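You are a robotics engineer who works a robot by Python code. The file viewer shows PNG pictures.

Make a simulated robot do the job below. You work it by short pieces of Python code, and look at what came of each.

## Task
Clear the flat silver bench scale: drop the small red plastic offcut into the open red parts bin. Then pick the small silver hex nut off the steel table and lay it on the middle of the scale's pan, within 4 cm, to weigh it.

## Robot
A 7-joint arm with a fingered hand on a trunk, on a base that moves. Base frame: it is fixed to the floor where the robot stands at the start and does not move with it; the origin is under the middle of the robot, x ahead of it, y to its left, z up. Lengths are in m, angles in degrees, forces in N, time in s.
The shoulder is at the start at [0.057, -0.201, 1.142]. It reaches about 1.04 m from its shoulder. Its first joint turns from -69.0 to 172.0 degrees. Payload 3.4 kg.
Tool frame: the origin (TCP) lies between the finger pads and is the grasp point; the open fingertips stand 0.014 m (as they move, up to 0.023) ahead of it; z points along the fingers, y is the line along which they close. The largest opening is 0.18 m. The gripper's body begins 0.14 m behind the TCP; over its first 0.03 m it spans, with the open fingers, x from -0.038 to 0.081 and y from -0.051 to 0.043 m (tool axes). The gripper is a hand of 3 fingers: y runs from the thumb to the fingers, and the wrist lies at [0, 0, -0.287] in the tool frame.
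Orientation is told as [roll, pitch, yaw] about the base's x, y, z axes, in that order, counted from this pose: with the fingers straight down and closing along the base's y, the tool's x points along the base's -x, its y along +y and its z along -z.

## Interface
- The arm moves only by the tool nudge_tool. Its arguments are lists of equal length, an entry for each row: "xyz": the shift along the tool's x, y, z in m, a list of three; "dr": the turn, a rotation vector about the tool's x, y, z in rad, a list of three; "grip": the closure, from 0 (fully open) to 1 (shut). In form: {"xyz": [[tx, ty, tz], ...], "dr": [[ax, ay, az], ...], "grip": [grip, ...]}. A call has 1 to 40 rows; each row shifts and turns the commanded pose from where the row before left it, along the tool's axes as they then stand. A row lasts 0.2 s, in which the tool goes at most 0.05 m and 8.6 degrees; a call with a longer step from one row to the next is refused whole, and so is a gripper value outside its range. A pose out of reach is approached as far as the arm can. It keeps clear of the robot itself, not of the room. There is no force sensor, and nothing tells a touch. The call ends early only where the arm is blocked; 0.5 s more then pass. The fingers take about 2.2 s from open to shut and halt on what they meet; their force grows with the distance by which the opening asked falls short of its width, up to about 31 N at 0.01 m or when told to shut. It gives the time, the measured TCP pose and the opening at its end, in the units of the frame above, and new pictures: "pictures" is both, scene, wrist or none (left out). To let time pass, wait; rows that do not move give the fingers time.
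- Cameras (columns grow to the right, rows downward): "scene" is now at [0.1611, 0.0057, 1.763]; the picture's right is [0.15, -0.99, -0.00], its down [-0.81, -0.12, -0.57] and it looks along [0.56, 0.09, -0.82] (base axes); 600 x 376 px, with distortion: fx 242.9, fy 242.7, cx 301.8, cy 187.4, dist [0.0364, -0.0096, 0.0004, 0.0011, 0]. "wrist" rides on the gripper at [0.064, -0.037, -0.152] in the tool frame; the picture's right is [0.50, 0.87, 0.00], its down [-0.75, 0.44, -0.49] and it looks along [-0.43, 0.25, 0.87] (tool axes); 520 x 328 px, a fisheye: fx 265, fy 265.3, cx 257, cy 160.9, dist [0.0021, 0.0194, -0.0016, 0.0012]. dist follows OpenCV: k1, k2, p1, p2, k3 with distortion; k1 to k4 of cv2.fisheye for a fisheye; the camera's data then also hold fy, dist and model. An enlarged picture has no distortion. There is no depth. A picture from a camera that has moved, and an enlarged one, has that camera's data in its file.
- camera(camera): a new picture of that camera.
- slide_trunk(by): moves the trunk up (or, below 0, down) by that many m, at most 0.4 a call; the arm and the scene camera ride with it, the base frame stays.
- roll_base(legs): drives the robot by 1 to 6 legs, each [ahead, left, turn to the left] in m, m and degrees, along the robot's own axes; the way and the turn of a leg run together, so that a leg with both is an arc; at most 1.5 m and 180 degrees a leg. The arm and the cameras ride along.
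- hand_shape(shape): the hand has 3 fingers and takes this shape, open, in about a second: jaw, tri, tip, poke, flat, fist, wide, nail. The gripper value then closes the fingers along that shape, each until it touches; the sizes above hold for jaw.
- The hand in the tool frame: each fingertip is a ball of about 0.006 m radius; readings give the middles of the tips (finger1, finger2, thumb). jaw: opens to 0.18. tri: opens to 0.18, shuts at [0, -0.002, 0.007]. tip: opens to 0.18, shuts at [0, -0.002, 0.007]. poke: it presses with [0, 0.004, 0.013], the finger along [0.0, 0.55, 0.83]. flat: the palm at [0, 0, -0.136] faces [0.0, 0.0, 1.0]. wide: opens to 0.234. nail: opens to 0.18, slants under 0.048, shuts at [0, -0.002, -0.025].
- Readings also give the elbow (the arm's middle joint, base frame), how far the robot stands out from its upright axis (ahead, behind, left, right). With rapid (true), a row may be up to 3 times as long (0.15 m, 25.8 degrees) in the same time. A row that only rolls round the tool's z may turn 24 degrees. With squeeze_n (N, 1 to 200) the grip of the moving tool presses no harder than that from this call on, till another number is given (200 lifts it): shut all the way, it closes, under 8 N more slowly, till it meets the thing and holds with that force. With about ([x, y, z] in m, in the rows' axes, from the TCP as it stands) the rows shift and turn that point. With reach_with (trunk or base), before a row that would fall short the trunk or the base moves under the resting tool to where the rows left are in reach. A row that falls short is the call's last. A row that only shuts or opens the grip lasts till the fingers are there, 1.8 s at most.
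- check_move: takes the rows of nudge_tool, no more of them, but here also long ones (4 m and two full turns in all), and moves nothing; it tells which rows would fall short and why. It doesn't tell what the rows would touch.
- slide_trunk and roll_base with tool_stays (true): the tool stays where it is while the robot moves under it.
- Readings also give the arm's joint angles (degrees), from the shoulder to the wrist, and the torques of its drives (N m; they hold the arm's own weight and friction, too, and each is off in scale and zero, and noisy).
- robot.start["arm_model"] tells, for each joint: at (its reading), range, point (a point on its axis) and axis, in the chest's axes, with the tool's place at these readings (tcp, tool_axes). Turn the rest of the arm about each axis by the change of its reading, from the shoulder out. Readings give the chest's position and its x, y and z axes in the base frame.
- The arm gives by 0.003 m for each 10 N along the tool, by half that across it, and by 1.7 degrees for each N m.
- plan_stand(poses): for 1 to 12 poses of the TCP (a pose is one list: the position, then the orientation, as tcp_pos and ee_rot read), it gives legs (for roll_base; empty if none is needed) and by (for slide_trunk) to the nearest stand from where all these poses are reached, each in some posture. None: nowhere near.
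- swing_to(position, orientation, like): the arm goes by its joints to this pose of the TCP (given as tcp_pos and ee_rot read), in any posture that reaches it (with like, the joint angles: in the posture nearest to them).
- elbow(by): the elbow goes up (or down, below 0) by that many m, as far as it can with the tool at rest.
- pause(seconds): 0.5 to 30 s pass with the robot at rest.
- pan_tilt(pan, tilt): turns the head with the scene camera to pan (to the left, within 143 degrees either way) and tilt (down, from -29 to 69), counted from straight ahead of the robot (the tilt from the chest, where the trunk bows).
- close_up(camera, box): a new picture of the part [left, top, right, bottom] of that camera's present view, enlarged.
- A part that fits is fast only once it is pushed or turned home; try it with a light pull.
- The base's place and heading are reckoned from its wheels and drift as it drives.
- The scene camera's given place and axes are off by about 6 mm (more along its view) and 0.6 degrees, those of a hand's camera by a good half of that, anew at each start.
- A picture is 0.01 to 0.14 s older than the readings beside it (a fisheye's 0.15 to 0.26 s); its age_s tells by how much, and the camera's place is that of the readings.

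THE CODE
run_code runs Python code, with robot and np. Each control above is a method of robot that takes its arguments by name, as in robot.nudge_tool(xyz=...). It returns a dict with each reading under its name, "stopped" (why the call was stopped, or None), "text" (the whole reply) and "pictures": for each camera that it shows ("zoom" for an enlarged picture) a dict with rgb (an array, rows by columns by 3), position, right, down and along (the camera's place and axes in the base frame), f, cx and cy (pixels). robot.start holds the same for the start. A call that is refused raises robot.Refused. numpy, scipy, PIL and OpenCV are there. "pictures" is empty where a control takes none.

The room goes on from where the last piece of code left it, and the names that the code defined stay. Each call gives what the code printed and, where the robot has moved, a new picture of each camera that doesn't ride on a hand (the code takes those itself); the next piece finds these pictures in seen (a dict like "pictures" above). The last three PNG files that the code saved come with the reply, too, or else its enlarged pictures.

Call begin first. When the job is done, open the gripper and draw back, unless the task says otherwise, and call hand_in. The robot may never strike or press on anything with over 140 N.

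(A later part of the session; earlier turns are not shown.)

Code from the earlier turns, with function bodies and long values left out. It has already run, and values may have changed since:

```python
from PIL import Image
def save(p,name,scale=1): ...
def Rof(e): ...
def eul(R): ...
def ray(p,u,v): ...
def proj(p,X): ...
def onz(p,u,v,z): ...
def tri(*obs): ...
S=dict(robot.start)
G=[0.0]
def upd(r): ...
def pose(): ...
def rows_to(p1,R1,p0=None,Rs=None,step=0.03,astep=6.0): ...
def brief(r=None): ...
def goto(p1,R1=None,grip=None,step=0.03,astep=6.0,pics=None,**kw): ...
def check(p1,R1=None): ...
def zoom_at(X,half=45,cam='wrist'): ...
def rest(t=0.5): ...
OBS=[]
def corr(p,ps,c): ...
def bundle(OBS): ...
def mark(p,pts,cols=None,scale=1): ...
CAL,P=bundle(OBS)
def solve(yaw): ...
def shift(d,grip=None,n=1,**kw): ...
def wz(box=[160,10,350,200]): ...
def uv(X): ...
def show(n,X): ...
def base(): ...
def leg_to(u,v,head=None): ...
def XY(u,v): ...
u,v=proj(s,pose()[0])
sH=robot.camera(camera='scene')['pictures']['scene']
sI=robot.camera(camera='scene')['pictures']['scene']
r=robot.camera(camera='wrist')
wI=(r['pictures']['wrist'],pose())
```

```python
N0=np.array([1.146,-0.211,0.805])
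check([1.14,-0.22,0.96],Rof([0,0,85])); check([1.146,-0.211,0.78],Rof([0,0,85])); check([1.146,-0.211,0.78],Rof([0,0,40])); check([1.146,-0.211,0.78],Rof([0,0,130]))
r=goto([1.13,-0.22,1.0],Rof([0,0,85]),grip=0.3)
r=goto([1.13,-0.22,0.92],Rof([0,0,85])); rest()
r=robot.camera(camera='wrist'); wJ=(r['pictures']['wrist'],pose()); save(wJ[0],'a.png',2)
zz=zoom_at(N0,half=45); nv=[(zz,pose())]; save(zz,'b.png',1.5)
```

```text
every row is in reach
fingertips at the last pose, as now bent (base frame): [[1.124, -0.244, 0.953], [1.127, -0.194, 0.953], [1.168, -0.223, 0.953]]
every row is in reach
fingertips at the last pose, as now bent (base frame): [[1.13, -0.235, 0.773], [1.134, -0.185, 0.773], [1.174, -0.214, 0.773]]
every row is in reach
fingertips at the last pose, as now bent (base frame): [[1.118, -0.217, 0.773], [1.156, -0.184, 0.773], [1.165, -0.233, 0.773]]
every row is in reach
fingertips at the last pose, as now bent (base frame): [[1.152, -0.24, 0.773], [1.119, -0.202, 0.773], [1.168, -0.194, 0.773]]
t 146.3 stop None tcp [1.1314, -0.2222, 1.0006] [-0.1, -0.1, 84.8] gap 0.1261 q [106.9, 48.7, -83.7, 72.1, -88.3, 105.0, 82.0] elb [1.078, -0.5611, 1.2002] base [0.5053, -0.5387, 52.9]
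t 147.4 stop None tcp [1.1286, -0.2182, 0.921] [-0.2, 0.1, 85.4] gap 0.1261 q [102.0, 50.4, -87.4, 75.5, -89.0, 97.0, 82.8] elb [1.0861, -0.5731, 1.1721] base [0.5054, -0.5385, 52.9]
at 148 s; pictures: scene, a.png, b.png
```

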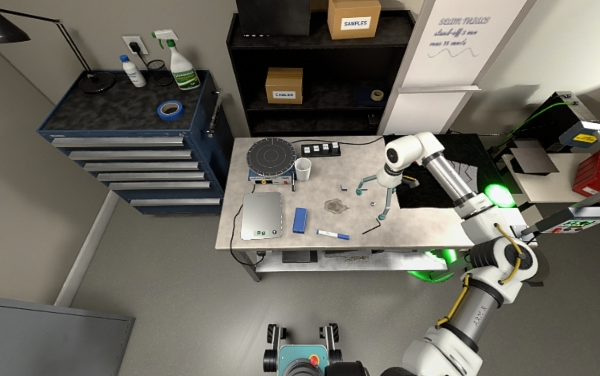

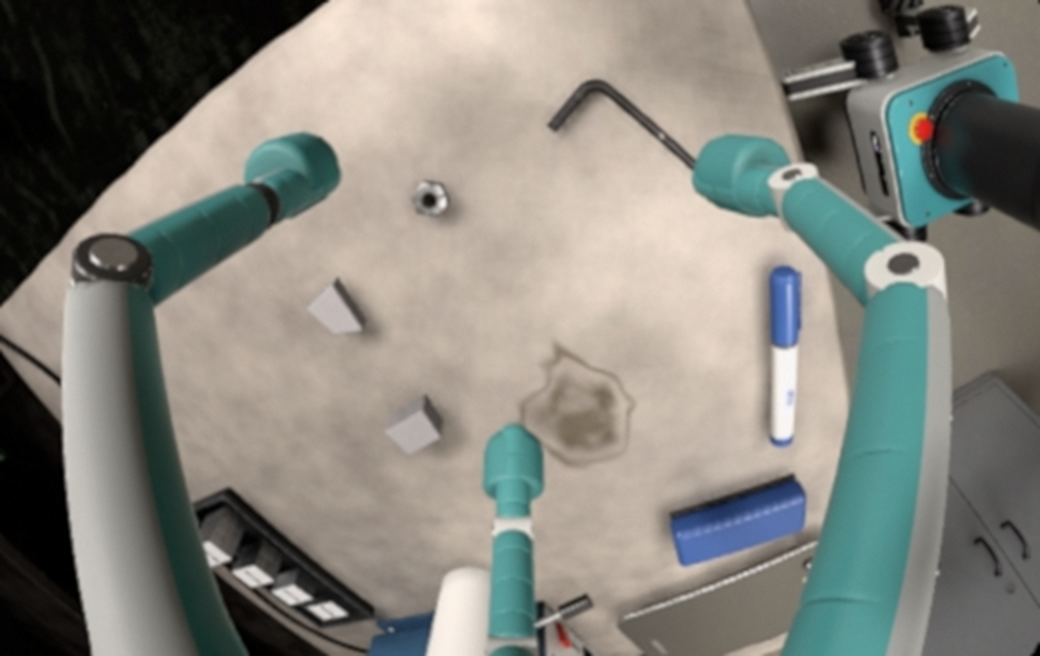

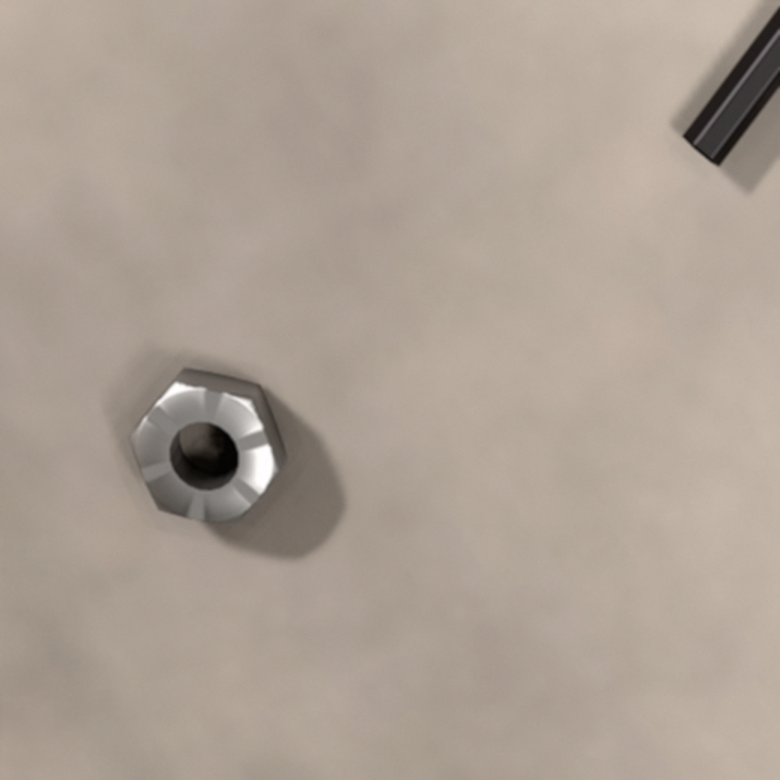

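```python
N0=onz(corr(*nv[0],CAL),204/1.5,455/1.5,0.81); print(N0)
for d,yaw in [((-0.03,0.05,0.89),85),((0,-0.03,0.89),40),((0.02,0.0,0.89),130),((0,0,0.86),85)]:
    r=goto([N0[0]+d[0],N0[1]+d[1],d[2]],Rof([0,0,yaw])); rest()
    nv.append((zoom_at(N0,half=30),pose()))
ims=[np.asarray(v[0]['rgb']) for v in nv[1:]]
Image.fromarray(np.vstack([np.hstack(ims[:2]),np.hstack(ims[2:])]).astype(np.uint8)).save('a.png')
```

```text
[ 1.1667 -0.1927  0.81  ]
t 149.1 stop None tcp [1.138, -0.1429, 0.8896] [0.1, 0.2, 85.0] gap 0.1261 q [99.3, 38.7, -87.9, 59.6, -90.5, 94.1, 78.9] elb [1.0629, -0.4901, 1.1558] base [0.5054, -0.5385, 52.9]
t 151.8 stop None tcp [1.1657, -0.2229, 0.8907] [0.3, -0.1, 40.0] gap 0.1261 q [98.7, 50.9, -86.7, 70.2, -90.8, 94.4, 122.2] elb [1.0855, -0.5718, 1.155] base [0.5053, -0.5387, 52.9]
t 156.1 stop None tcp [1.1871, -0.1931, 0.8875] [0.2, 0.0, 129.8] gap 0.1261 q [98.5, 45.0, -86.9, 59.6, -91.5, 94.3, 27.8] elb [1.075, -0.535, 1.1539] base [0.5053, -0.5386, 52.9]
t 158.7 stop None tcp [1.1672, -0.1934, 0.8619] [-0.4, 0.2, 85.0] gap 0.1261 q [96.6, 46.0, -88.0, 64.7, -91.7, 91.5, 76.4] elb [1.0793, -0.54, 1.1446] base [0.5053, -0.5386, 52.9]
at 159 s; pictures: scene, a.png
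```

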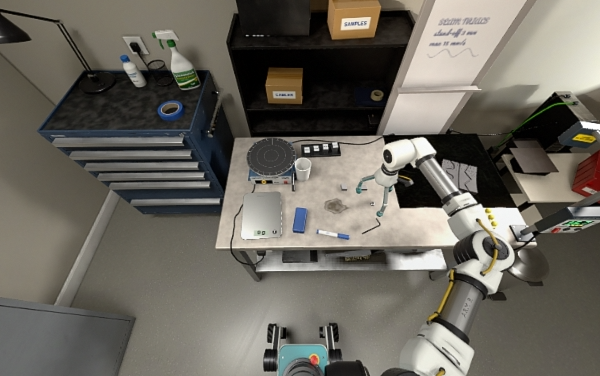

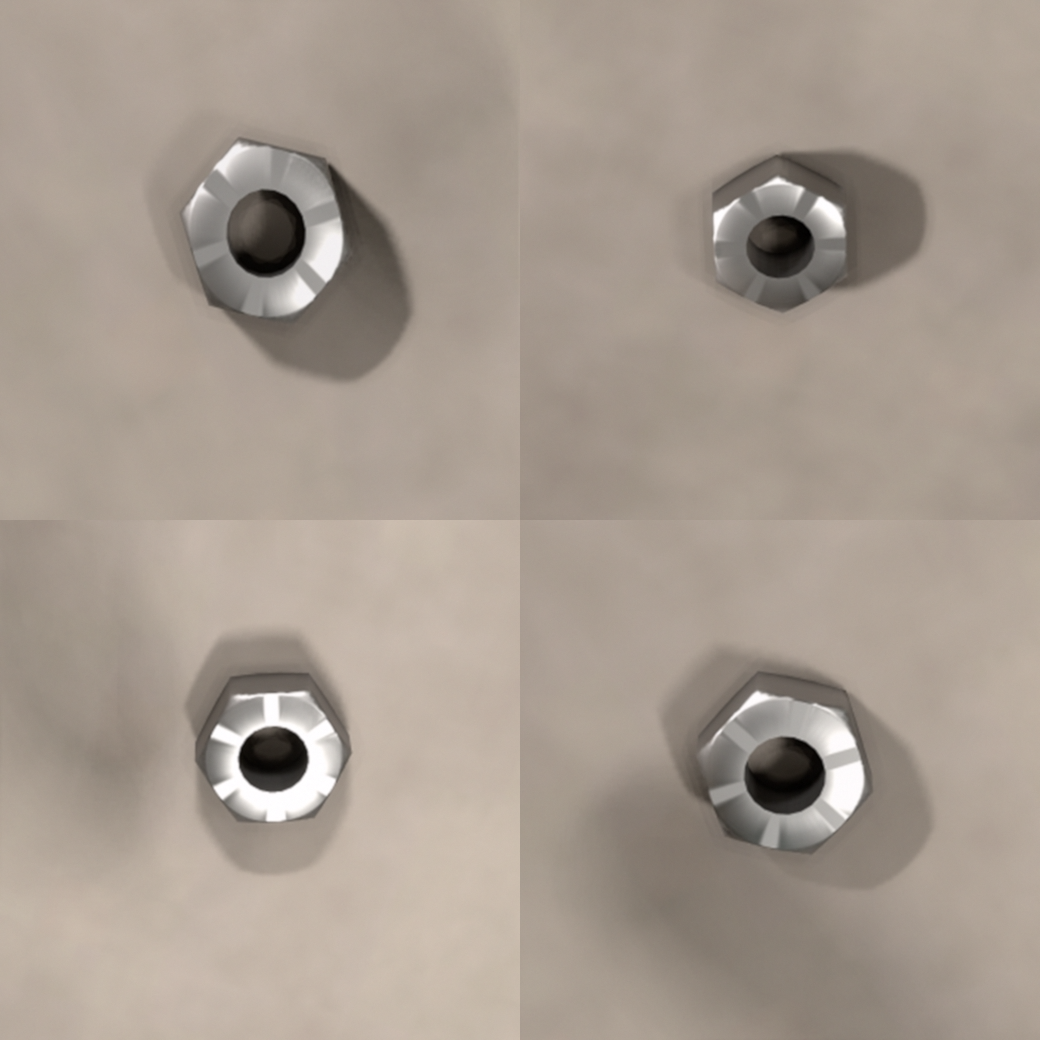

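```python
cs=[(204/1.5,455/1.5),(266,233),(780.5-520,246.5),(273.5,759-520),(785-520,775.5-520)]
O2=[(v[0],v[1],'N',c[0],c[1]) for v,c in zip(nv,cs)]
print('raw',tri(*[(o[0],o[3],o[4]) for o in O2]))
print('cal',tri(*[(corr(o[0],o[1],CAL),o[3],o[4]) for o in O2]))
# bottom corners seen in two views
O2+= [(nv[4][0],nv[4][1],'Nb1',759-520,672-520),(nv[2][0],nv[2][1],'Nb1',779-520,154),(nv[3][0],nv[3][1],'Nb1',196,748-520),(nv[0][0],nv[0][1],'Nb1',184/1.5,367/1.5)][:0]
CAL2,P2=bundle(OBS+O2)
N=P2['N']
q=corr(*nv[1],CAL2)
cor=np.array([onz(q,u_,v_,N[2]-0.001) for u_,v_ in [(239,139),(328,162),(350,250),(298,321),(210,304),(181,213)]])
d=cor-N; print(np.linalg.norm(d[:,:2],axis=1),np.degrees(np.arctan2(d[:,1],d[:,0])),np.degrees(np.arctan2(d[:,1],d[:,0]))%60)
q=corr(*nv[3],CAL2)
cor=np.array([onz(q,u_,v_-520,N[2]-0.001) for u_,v_ in [(236,694),(306,691),(316,820),(236,822)]])
d=cor-N; print(np.linalg.norm(d[:,:2],axis=1),np.degrees(np.arctan2(d[:,1],d[:,0]))%60)
# height: bottom corner under the top corner
for (ut,vt),(ub,vb) in [((236,694),(231,677)),((306,691),(309,673))]:
    T=onz(q,ut,vt-520,N[2]-0.001); o,dd=ray(q,ub,vb-520); t=((T-o)[:2]@dd[:2])/(dd[:2]@dd[:2]); print('bottom z',(o+t*dd)[2])
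```

```text
raw (array([ 1.1671, -0.1952,  0.8081]), [0.0011, 0.0019, 0.0017, 0.0014, 0.0019])
cal (array([ 1.1673, -0.1935,  0.8136]), [0.0008, 0.001, 0.0002, 0.0008, 0.0015])
cam [0.0003 0.0014 0.0011] [ 0.3136 -0.8998 -0.2014] sd [0.0005 0.0006 0.003 ] [0.1206 0.1045 0.0756] rms px 2.4069284370217656
D1 [ 0.6332 -0.0591  0.8211] raw [ 0.6297 -0.0612  0.8187] sd [0.0004 0.0003 0.0032]
D2 [ 0.5814 -0.0284  0.8221] raw [ 0.5783 -0.03    0.8171] sd [0.0002 0.0002 0.0031]
D3 [ 0.5936 -0.0078  0.8223] raw [ 0.5908 -0.009   0.8169] sd [0.0002 0.0003 0.0031]
D4 [ 0.6451 -0.0385  0.8226] raw [ 0.6434 -0.0405  0.8161] sd [0.0003 0.0002 0.0032]
N [ 1.1675 -0.1935  0.8131] raw [ 1.1671 -0.1952  0.8081] sd [0.0002 0.0002 0.003 ]
a [0.6376 0.0377 0.8371] raw [0.6362 0.0374 0.8309] sd [0.0003 0.0004 0.0032]
b [0.6528 0.0198 0.8362] raw [0.6516 0.0191 0.8298] sd [0.0004 0.0004 0.0032]
c [0.6257 0.0019 0.8372] raw [0.6239 0.0008 0.8315] sd [0.0003 0.0003 0.0031]
d [0.6192 0.0227 0.835 ] raw [0.6172 0.0221 0.8291] sd [0.0003 0.0004 0.0032]
[0.0101 0.0097 0.0089 0.0089 0.0095 0.0101] [ -45.8308 -105.2717 -162.4614  135.1203   69.3065   10.9758] [14.1692 14.7283 17.5386 15.1203  9.3065 10.9758]
[0.01   0.01   0.0096 0.0092] [ 7.4123 17.0397 15.7124 11.0039]
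bottom z 0.8061009534189802
bottom z 0.8059479381491087
at 159 s; pictures: none, as the robot has not moved
```

```python
Rn=Rof([0,0,73.5])
r=goto([N[0],N[1],0.865],Rn)
upd(robot.hand_shape(shape='nail')); G[0]=0
r=shift([0,0,0],grip=0.84); rest(); print(S['fingertips'],S['finger_gap'])
r=goto([N[0],N[1],0.803],Rn,step=0.01); rest(); brief(); print(S['fingertips'])
def tipview(name,half=70,extra=[]):
    p,R=pose(); tips=[p+R@np.array(t) for t in S['fingertips']]
    zz=zoom_at(np.mean(tips,0),half=half); q=corr(zz,pose(),CAL2)
    Image.fromarray(mark(zz,[(q,t,(255,255,0)) for t in tips]+[(q,e,(255,0,0)) for e in extra],scale=1.6)).save(name)
    print('tips',np.array(tips),'mean',np.mean(tips,0)); return q
def sceneview(name,X,h=25):
    s=robot.camera(camera='scene')['pictures']['scene']; u,v=proj(s,X)
    z_=robot.close_up(camera='scene',box=[u-h*1.5,v-h,u+h*1.5,v+h])['pictures']['zoom']; save(z_,name,1.6); return z_
q=tipview('a.png',extra=[N]); _=sceneview('b.png',N+[0,0,0.02])
```

```text
t 160.1 stop None tcp [1.1671, -0.1924, 0.8642] [0.0, 0.1, 73.4] gap 0.1261 q [96.6, 46.0, -87.5, 64.3, -91.4, 91.9, 87.6] elb [1.0793, -0.54, 1.1446] base [0.5053, -0.5386, 52.9]
t 163.8 stop None tcp [1.1673, -0.1925, 0.8646] [0.0, 0.1, 73.4] gap 0.0288 q [96.6, 46.0, -87.5, 64.3, -91.4, 91.9, 87.6] elb [1.0793, -0.54, 1.1446] base [0.5053, -0.5386, 52.9]
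[[0.018, 0.0102, -0.025], [-0.0184, 0.0109, -0.0256], [-0.0003, -0.0208, -0.0244]] 0.0288
t 166.3 stop None tcp [1.1674, -0.1939, 0.8027] [0.1, -0.2, 73.6] gap 0.0288 q [91.4, 46.0, -88.1, 64.0, -92.8, 86.1, 87.4] elb [1.0778, -0.5416, 1.119] base [0.5053, -0.5386, 52.9]
t 166.8 stop None tcp [1.1674, -0.1939, 0.8026] [0.0, -0.3, 73.5] gap 0.0288 q [91.3, 46.1, -88.1, 64.1, -92.8, 86.1, 87.5] elb [1.0778, -0.5416, 1.119] base [0.5053, -0.5386, 52.9]
[[0.018, 0.0102, -0.025], [-0.0184, 0.0109, -0.0256], [-0.0003, -0.0208, -0.0244]]
tips [[ 1.1525 -0.2084  0.8275]
 [ 1.1621 -0.1733  0.8283]
 [ 1.1874 -0.1996  0.827 ]] mean [ 1.1673 -0.1938  0.8276]
at 167 s; pictures: scene, a.png, b.png
```

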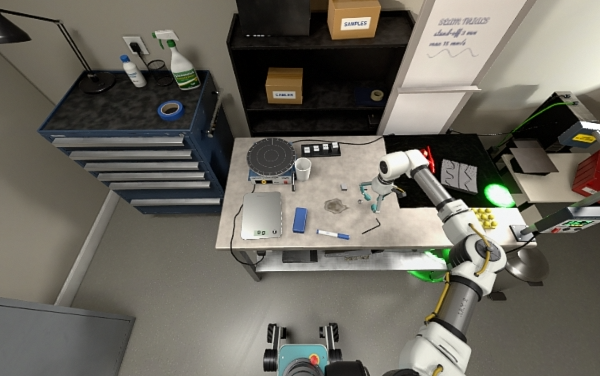

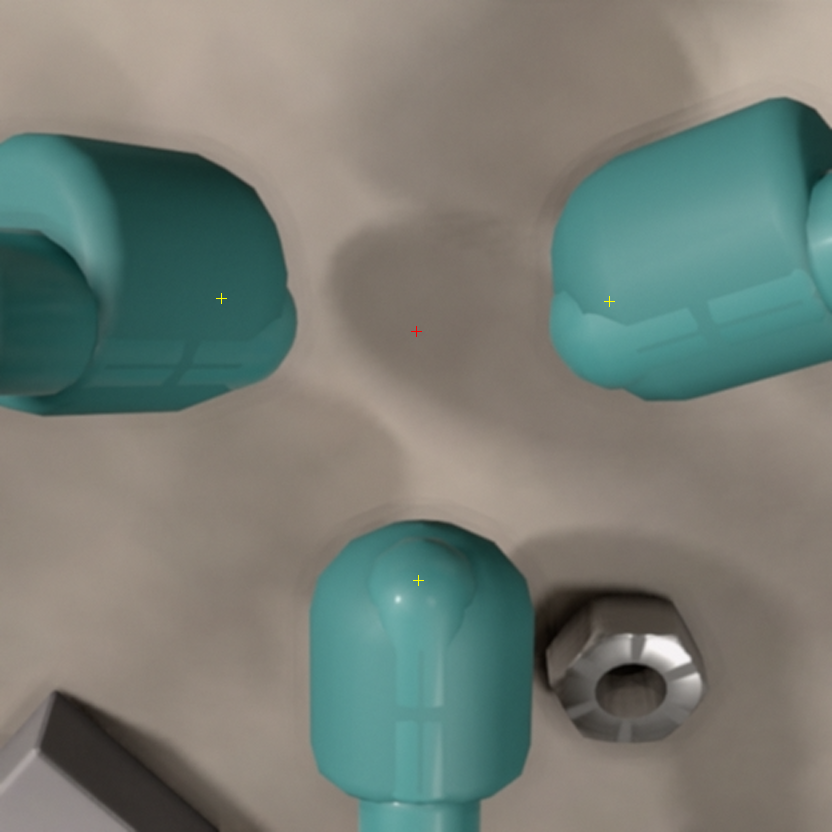

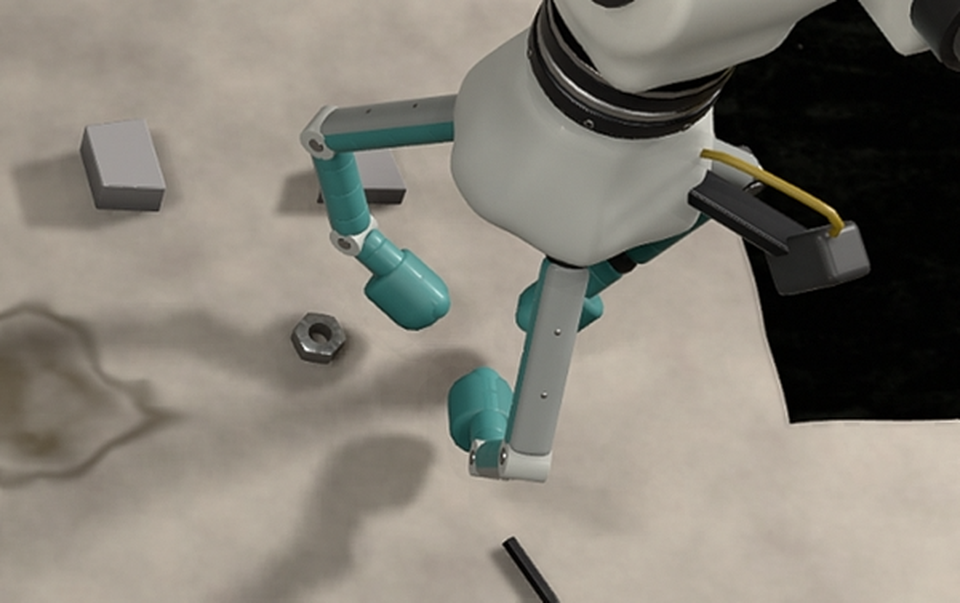

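```python
zs_=_
print('new nut wrist',onz(q,630/1.6,690/1.6,0.813)); print('tri',tri((q,630/1.6,690/1.6),(zs_,319/1.6,333/1.6)))
r=shift([0,0,0.06],n=5); rest(1.0)
r=robot.camera(camera='wrist'); wK=(r['pictures']['wrist'],pose()); save(wK[0],'a.png',2)
# compare neighbours with the earlier picture
for n,(u_,v_) in dict(piece2=(335,310),piece1=(414,428),key=(553,126),nut_old=(430,199)).items():
    X=onz(corr(*wJ,CAL2),u_/2,v_/2,0.815); print(n,X,proj(corr(*wK,CAL2),X)*2)
zs2=sceneview('b.png',N+[0,0,0.02],h=35)
```

```text
new nut wrist [ 1.1309 -0.1522  0.813 ]
tri (array([ 1.1278, -0.1554,  0.809 ]), [0.0056, 0.0056])
t 168.2 stop None tcp [1.1676, -0.1932, 0.8615] [0.0, -0.3, 73.5] gap 0.0288 q [95.9, 46.2, -86.7, 64.5, -92.0, 91.7, 87.6] elb [1.0787, -0.5405, 1.1415] base [0.5053, -0.5386, 52.9]
piece2 [ 1.1932 -0.1122  0.815 ] [422.7227 378.0112]
piece1 [ 1.1217 -0.0502  0.815 ] [536.2359 491.1946]
key [ 1.1276 -0.2551  0.815 ] [662.9553 106.4804]
nut_old [ 1.1665 -0.1957  0.815 ] [522.1813 224.52  ]
at 169 s; pictures: scene, a.png, b.png
```

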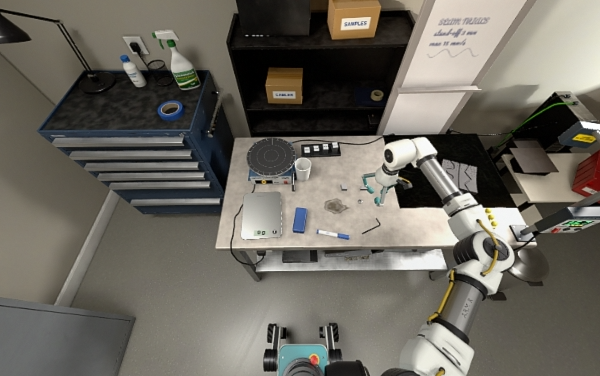

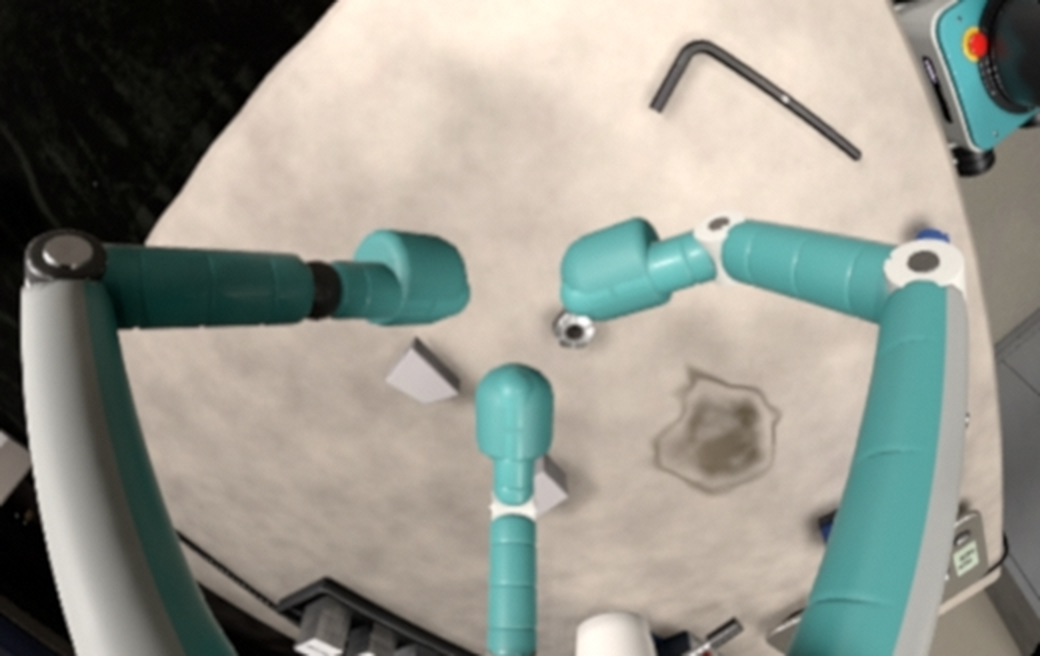

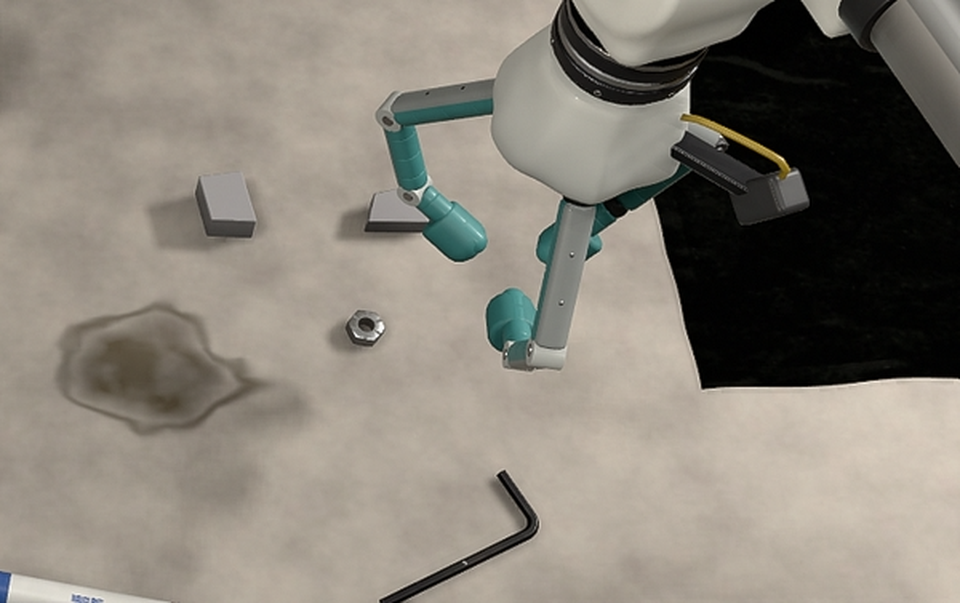

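```python
N=np.array([1.1309,-0.1522,0.813])
nv2=[]
for d in [(-0.02,0.03,0.875),(0,0,0.85)]:
    r=goto([N[0]+d[0],N[1]+d[1],d[2]],Rn,grip=0.7); rest()
    nv2.append((zoom_at(N,half=30),pose()))
Image.fromarray(np.hstack([v[0]['rgb'] for v in nv2]).astype(np.uint8)).save('a.png')
```

```text
t 170.9 stop None tcp [1.1103, -0.1232, 0.8763] [0.2, 0.1, 73.5] gap 0.0541 q [97.0, 36.1, -86.1, 60.2, -92.0, 93.5, 93.5] elb [1.0609, -0.4754, 1.146] base [0.5053, -0.5386, 52.9]
t 172.3 stop None tcp [1.1326, -0.1508, 0.8503] [-0.3, -0.1, 73.5] gap 0.0541 q [95.7, 40.4, -88.1, 63.1, -92.0, 90.5, 92.2] elb [1.0676, -0.5034, 1.1408] base [0.5054, -0.5387, 53.0]
at 173 s; pictures: scene, a.png
```

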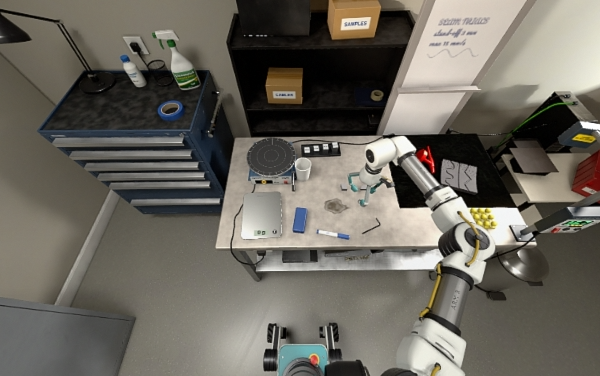

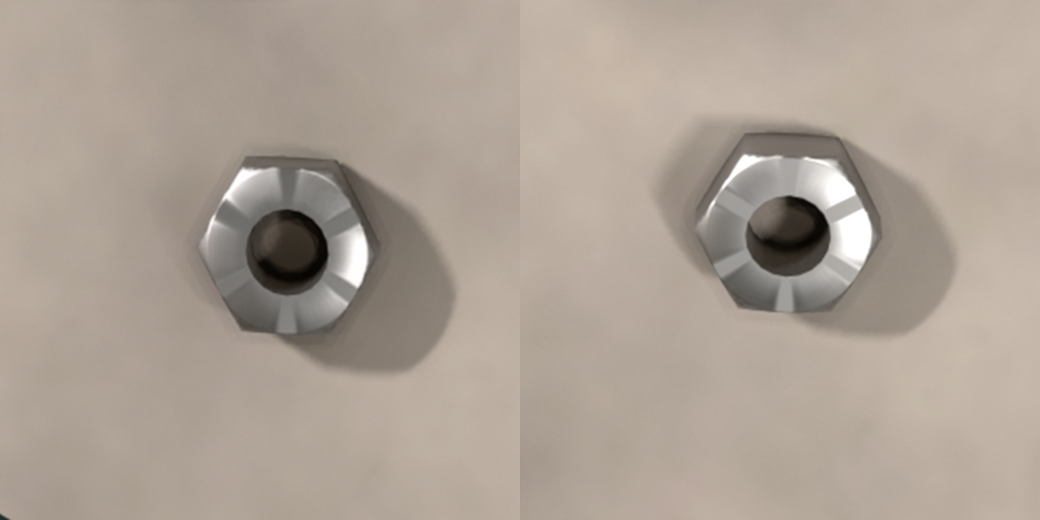

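```python
a=onz(corr(*nv2[0],CAL2),287,252,0.813); b=onz(corr(*nv2[1],CAL2),788-520,235,0.813); print(a,b, tri((corr(*nv2[0],CAL2),287,252),(corr(*nv2[1],CAL2),268,235)))
N=(a+b)/2
r=shift([0,0,0],grip=0.83); rest()
p=pose()[0]; r=shift([N[0]-p[0],N[1]-p[1],0.797-p[2]],n=7); rest(); brief()
q=tipview('a.png',extra=[N]); zs_=sceneview('b.png',N+[0,0,0.02])
```

```text
[ 1.1296 -0.152   0.813 ] [ 1.131  -0.1531  0.813 ] (array([ 1.13  , -0.1502,  0.8046]), [0.0003, 0.0003])
t 174.2 stop None tcp [1.1325, -0.1509, 0.8502] [-0.4, 0.0, 73.6] gap 0.0297 q [95.7, 40.4, -88.1, 63.1, -92.0, 90.5, 92.1] elb [1.0676, -0.5034, 1.1408] base [0.5053, -0.5386, 52.9]
t 176.6 stop None tcp [1.1296, -0.1529, 0.7969] [-0.4, 0.0, 73.6] gap 0.0306 q [91.3, 40.3, -88.8, 63.2, -93.4, 86.0, 92.5] elb [1.0657, -0.5057, 1.1166] base [0.5053, -0.5386, 52.9]
t 177.1 stop None tcp [1.1294, -0.153, 0.7968] [-0.4, 0.0, 73.6] gap 0.0306 q [91.3, 40.3, -88.8, 63.3, -93.4, 85.9, 92.5] elb [1.0657, -0.5057, 1.1166] base [0.5053, -0.5386, 52.9]
tips [[ 1.1134 -0.1676  0.8219]
 [ 1.1241 -0.1322  0.8223]
 [ 1.1502 -0.1593  0.8216]] mean [ 1.1292 -0.153   0.8219]
at 177 s; pictures: scene, a.png, b.png
```

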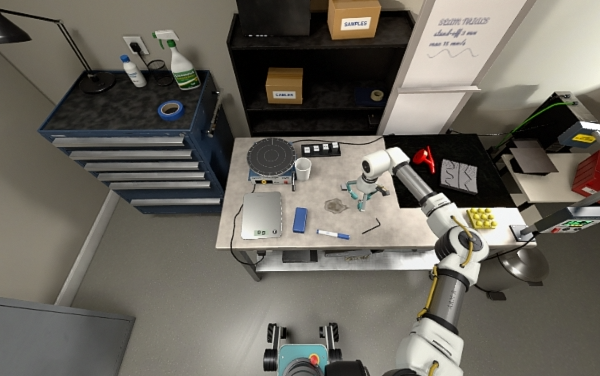

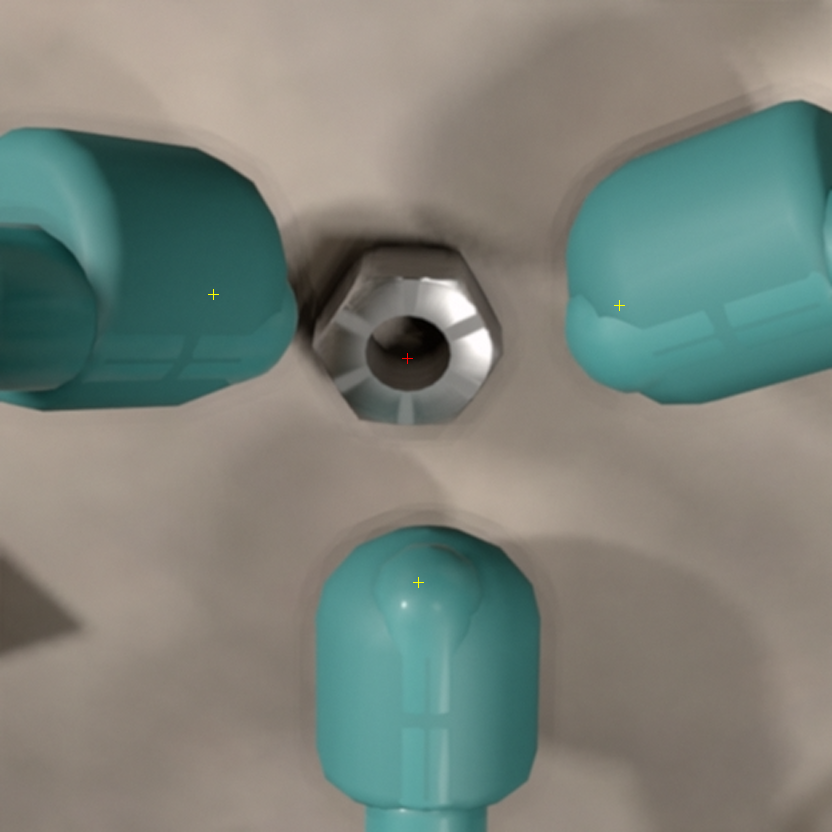

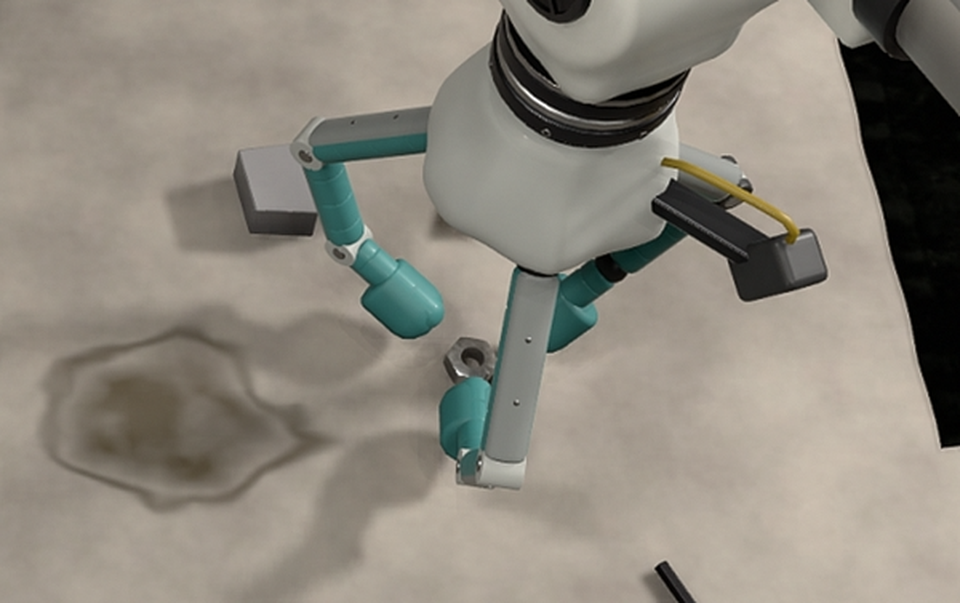

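```python
p,R=pose()
right=R@np.array([0.5,0.866,0]); dn=R@np.array([-0.866,0.5,0])
d=np.array([N[0]-1.1292,N[1]+0.153,0])-0.001*right-0.0015*dn; d[2]=-0.005; print(d)
r=shift(d,n=2); rest(); print(S['fingertips'],S['joint torques'])
f0=np.array(S['fingertips'])
for i in range(4):
    r=shift([0,0,-0.0025]); rest(); f=np.array(S['fingertips']); print(S['tcp_pos'],S['fingertips'],S['joint torques'])
    if np.abs(f-f0).max()>0.0009: break
q=tipview('a.png',extra=[N]); zs_=sceneview('b.png',N+[0,0,0.02],h=18)
```

```text
[ 0.0024 -0.0008 -0.005 ]
t 177.8 stop None tcp [1.1317, -0.1537, 0.7921] [-0.4, 0.0, 73.6] gap 0.0306 q [90.9, 40.3, -88.8, 62.7, -93.5, 85.5, 92.0] elb [1.0661, -0.5035, 1.1143] base [0.5053, -0.5386, 52.9]
[[0.0185, 0.0111, -0.0252], [-0.0184, 0.0108, -0.0256], [0.0002, -0.0219, -0.0246]] [30.36, 0.16, 6.51, 0.46, 0.87, 0.33, -0.37]
t 178.9 stop None tcp [1.1311, -0.1538, 0.7903] [-0.4, 0.0, 73.6] gap 0.0306 q [90.7, 40.3, -88.9, 62.6, -93.6, 85.3, 91.9] elb [1.0663, -0.5033, 1.1115] base [0.5053, -0.5386, 52.9]
[1.131, -0.1538, 0.7901] [[0.0185, 0.0111, -0.0252], [-0.0184, 0.0108, -0.0256], [0.0002, -0.0219, -0.0246]] [30.76, -0.19, 6.95, 0.43, 0.85, 0.37, -0.36]
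t 180.0 stop None tcp [1.1314, -0.1531, 0.7869] [-0.4, 0.0, 73.6] gap 0.0306 q [90.5, 40.2, -88.9, 62.5, -93.6, 85.0, 91.9] elb [1.0645, -0.5054, 1.1137] base [0.5053, -0.5386, 52.9]
[1.1314, -0.1532, 0.7867] [[0.0185, 0.0111, -0.0252], [-0.0184, 0.0108, -0.0256], [0.0002, -0.0219, -0.0246]] [30.52, -0.22, 6.8, 0.62, 0.87, 0.42, -0.36]
t 181.2 stop None tcp [1.1321, -0.1526, 0.7839] [-0.4, 0.0, 73.6] gap 0.0306 q [90.2, 40.2, -88.9, 62.4, -93.7, 84.8, 91.9] elb [1.0664, -0.5038, 1.1094] base [0.5053, -0.5386, 52.9]
[1.132, -0.1526, 0.7838] [[0.0185, 0.0111, -0.0252], [-0.0184, 0.0108, -0.0256], [0.0002, -0.0219, -0.0246]] [30.47, -0.21, 6.93, 0.51, 0.84, 0.35, -0.37]
t 182.9 stop None tcp [1.1325, -0.1528, 0.7814] [-0.4, -0.1, 73.6] gap 0.0308 q [90.1, 40.2, -89.0, 62.4, -93.8, 84.6, 91.8] elb [1.0676, -0.5033, 1.109] base [0.5053, -0.5386, 52.9]
[1.1324, -0.1529, 0.7814] [[0.0185, 0.0111, -0.0252], [-0.0184, 0.0108, -0.0256], [0.0003, -0.0217, -0.0252]] [28.14, -0.11, 5.95, 0.41, 0.82, 0.66, -0.37]
tips [[ 1.1163 -0.1675  0.8065]
 [ 1.127  -0.1322  0.8069]
 [ 1.1529 -0.1593  0.8068]] mean [ 1.1321 -0.153   0.8067]
at 183 s; pictures: scene, a.png, b.png
```

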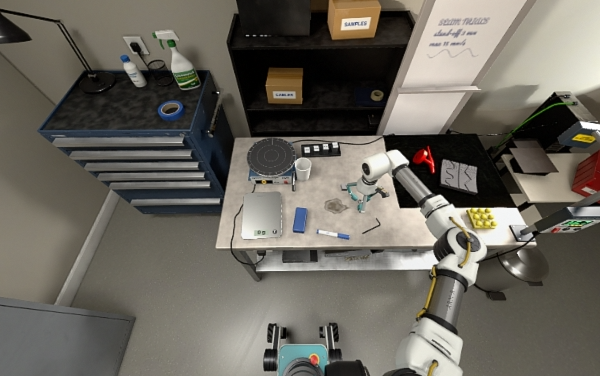

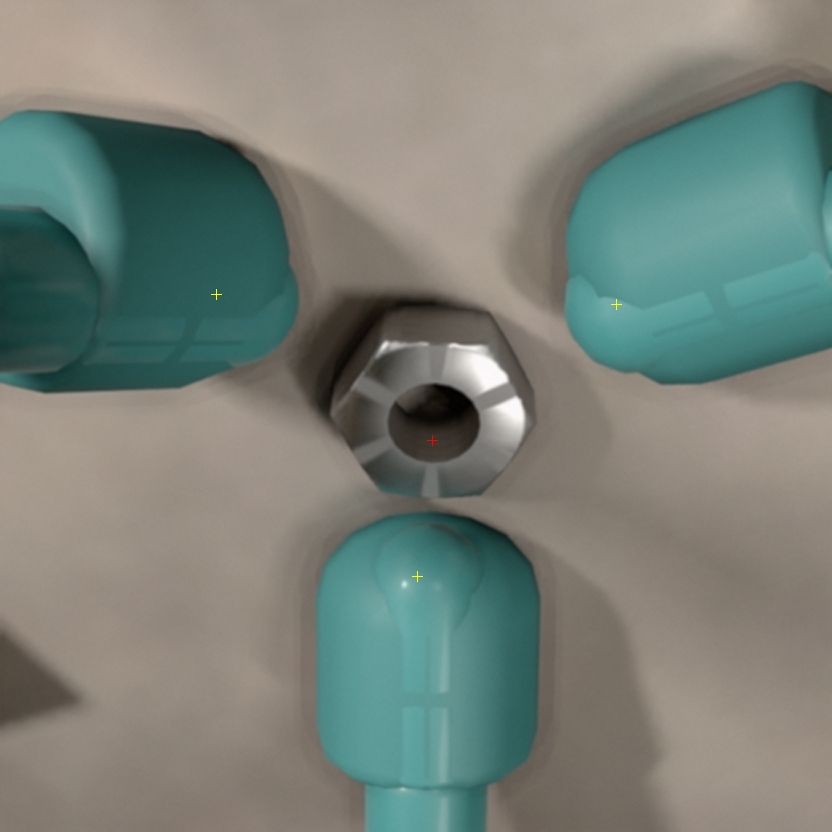

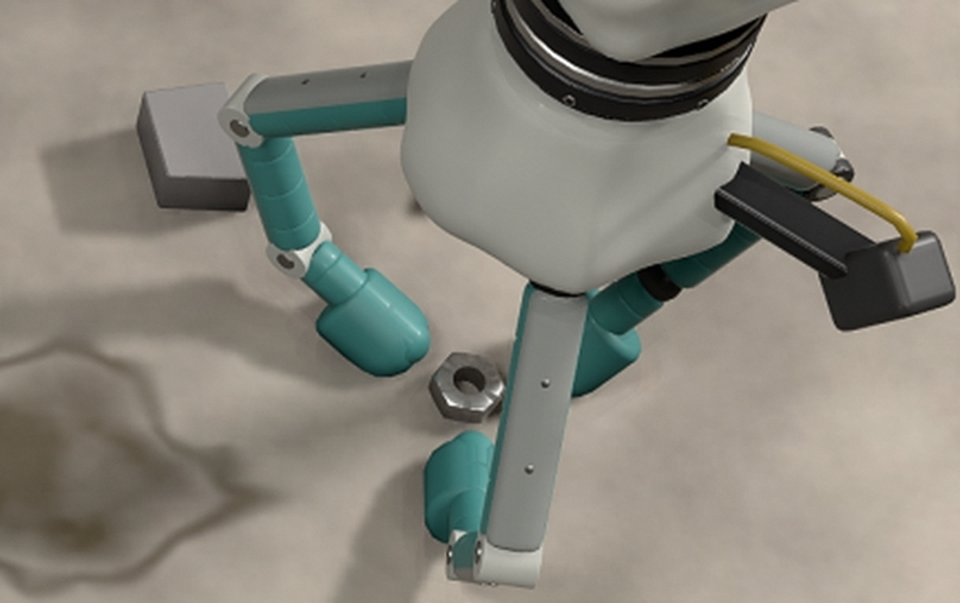

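```python
r=shift([0,0,0],grip=1.0,squeeze_n=5); rest(0.8); print(S['fingertips'],S['finger_gap'],S['joint torques'])
q=tipview('a.png'); zs_=sceneview('b.png',N+[0,0,0.02],h=18)
```

```text
t 184.6 stop None tcp [1.1317, -0.1532, 0.7807] [-0.4, 0.0, 73.6] gap 0.014 q [90.0, 40.2, -89.0, 62.4, -93.8, 84.6, 91.8] elb [1.0676, -0.5033, 1.109] base [0.5052, -0.5387, 52.9]
[[0.0111, 0.0067, -0.0251], [-0.0112, 0.0061, -0.0247], [0.0002, -0.0132, -0.0261]] 0.014 [29.73, 0.11, 6.32, 0.34, 0.81, 0.39, -0.36]
tips [[ 1.122  -0.162   0.8058]
 [ 1.1288 -0.1408  0.8054]
 [ 1.1441 -0.1572  0.8069]] mean [ 1.1316 -0.1533  0.806 ]
at 185 s; pictures: scene, a.png, b.png
```

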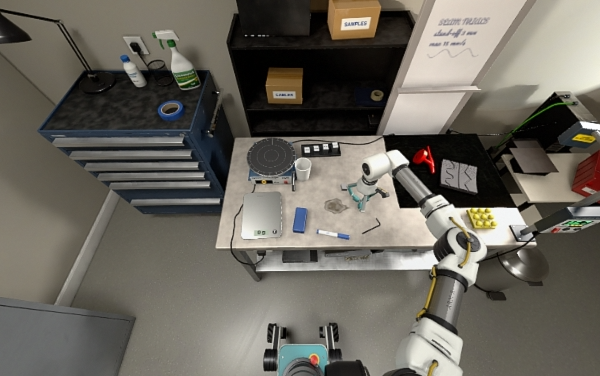

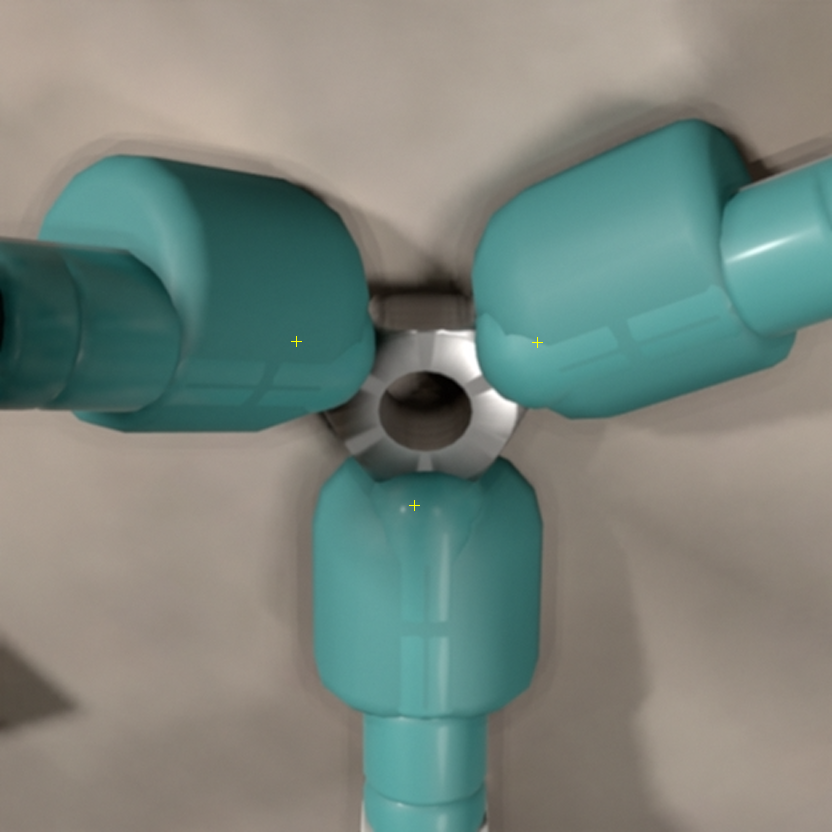

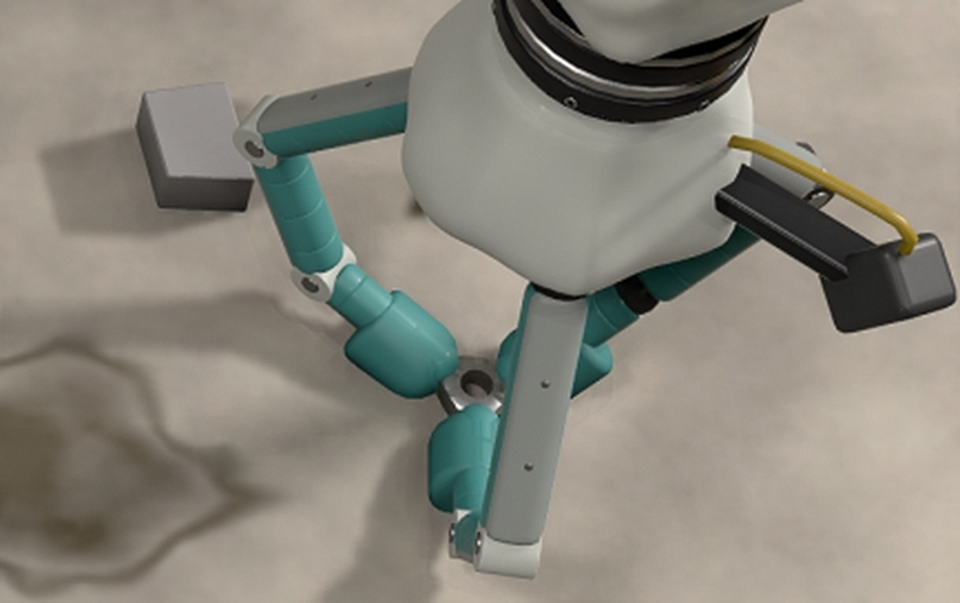

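```python
r=shift([0,0,0.032],n=4); rest(1.5); print(S['fingertips'],S['finger_gap'])
q=tipview('a.png'); zs_=sceneview('b.png',N+[0,0,0.03],h=18)
```

```text
t 187.3 stop None tcp [1.1309, -0.1518, 0.8132] [-0.4, 0.0, 73.6] gap 0.0139 q [92.5, 40.6, -88.2, 63.2, -93.2, 87.5, 92.1] elb [1.0696, -0.5074, 1.1239] base [0.5053, -0.5386, 52.9]
[[0.0111, 0.0067, -0.0251], [-0.0112, 0.0061, -0.0247], [0.0002, -0.0132, -0.0261]] 0.0139
tips [[ 1.1212 -0.1606  0.8384]
 [ 1.128  -0.1394  0.838 ]
 [ 1.1433 -0.1558  0.8395]] mean [ 1.1308 -0.1519  0.8386]
at 189 s; pictures: scene, a.png, b.png
```

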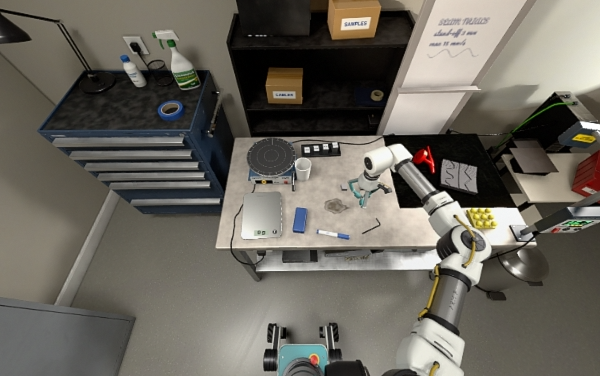

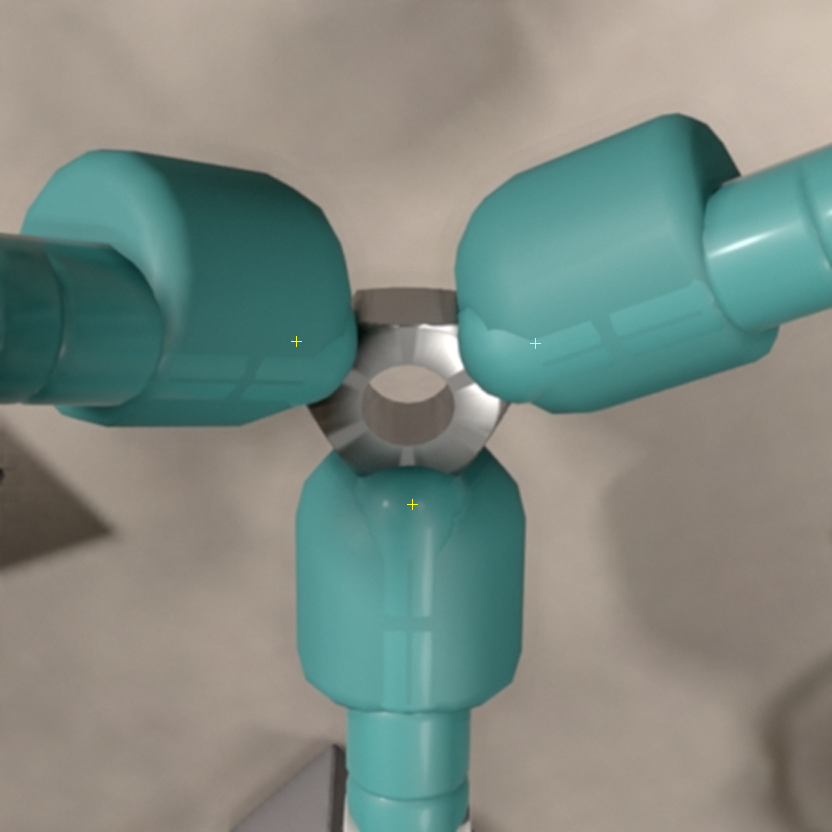

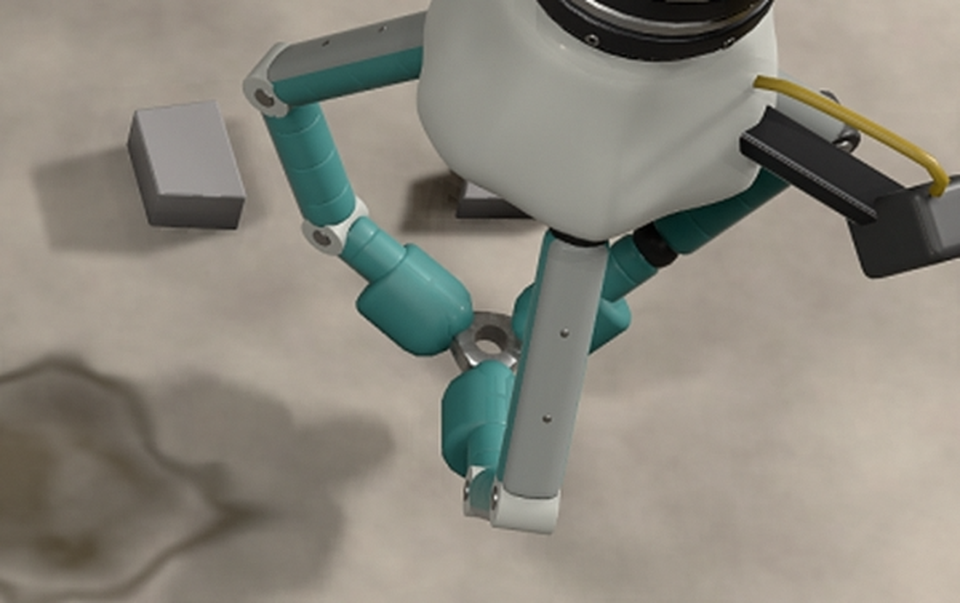

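```python
r=shift([0,0,0.08],n=10); rest()
r=robot.close_up(camera='scene',box=[225,180,305,250]); zS=r['pictures']['zoom']; save(zS,'a.png',1.6)
print(onz(seen['scene'],263,214,0.819))
```

```text
t 191.5 stop None tcp [1.1326, -0.1545, 0.8934] [-0.4, 0.0, 73.6] gap 0.0139 q [98.5, 40.6, -86.4, 63.2, -91.7, 94.7, 92.0] elb [1.0697, -0.5061, 1.156] base [0.5053, -0.5386, 52.9]
[0.7426 0.0418 0.819 ]
at 192 s; pictures: scene, a.png
```

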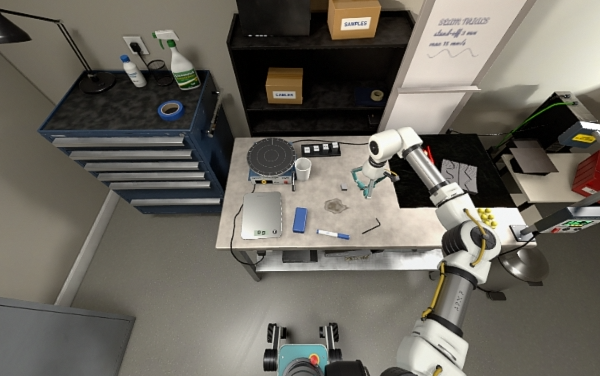

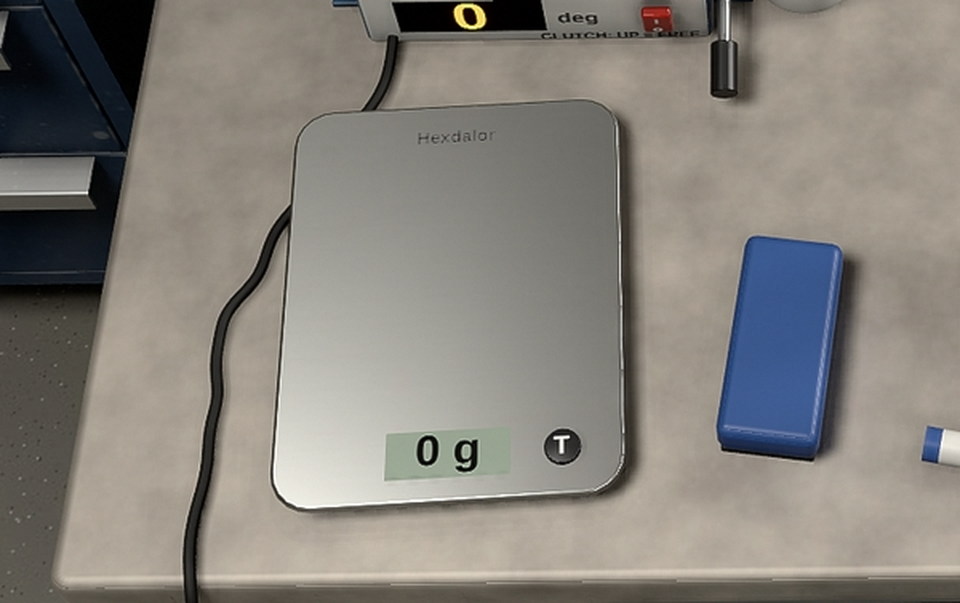

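```python
cn=np.array([onz(zS,u_/1.6,v_/1.6,0.819) for u_,v_ in [(297,115),(616,97),(624,489),(270,512)]]); print(cn); Mc=cn.mean(0); print(Mc)
r=goto([0.99,-0.12,0.90],Rn,step=0.015)
r=goto([Mc[0],Mc[1],0.90],Rn,step=0.015); rest(); print(S['fingertips'])
r=robot.camera(camera='wrist'); wL=(r['pictures']['wrist'],pose()); save(wL[0],'a.png',2)
```

```text
[[ 0.7288  0.1815  0.819 ]
 [ 0.8682  0.0894  0.819 ]
 [ 0.749  -0.091   0.819 ]
 [ 0.6101  0.0002  0.819 ]]
[0.739 0.045 0.819]
t 194.6 stop None tcp [0.9885, -0.1186, 0.9011] [-0.1, -0.1, 73.5] gap 0.0144 q [98.9, 34.7, -86.3, 77.8, -89.7, 94.9, 112.6] elb [1.0544, -0.4683, 1.1584] base [0.5053, -0.5386, 52.9]
t 199.8 stop None tcp [0.7388, 0.0451, 0.9001] [0.0, -0.1, 73.5] gap 0.0144 q [99.3, -3.4, -86.4, 53.1, -90.4, 94.0, 126.0] elb [0.8896, -0.279, 1.165] base [0.5053, -0.5386, 52.9]
[[0.0111, 0.0067, -0.0251], [-0.0112, 0.0061, -0.0247], [0.0002, -0.0132, -0.0261]]
at 200 s; pictures: scene, a.png
```

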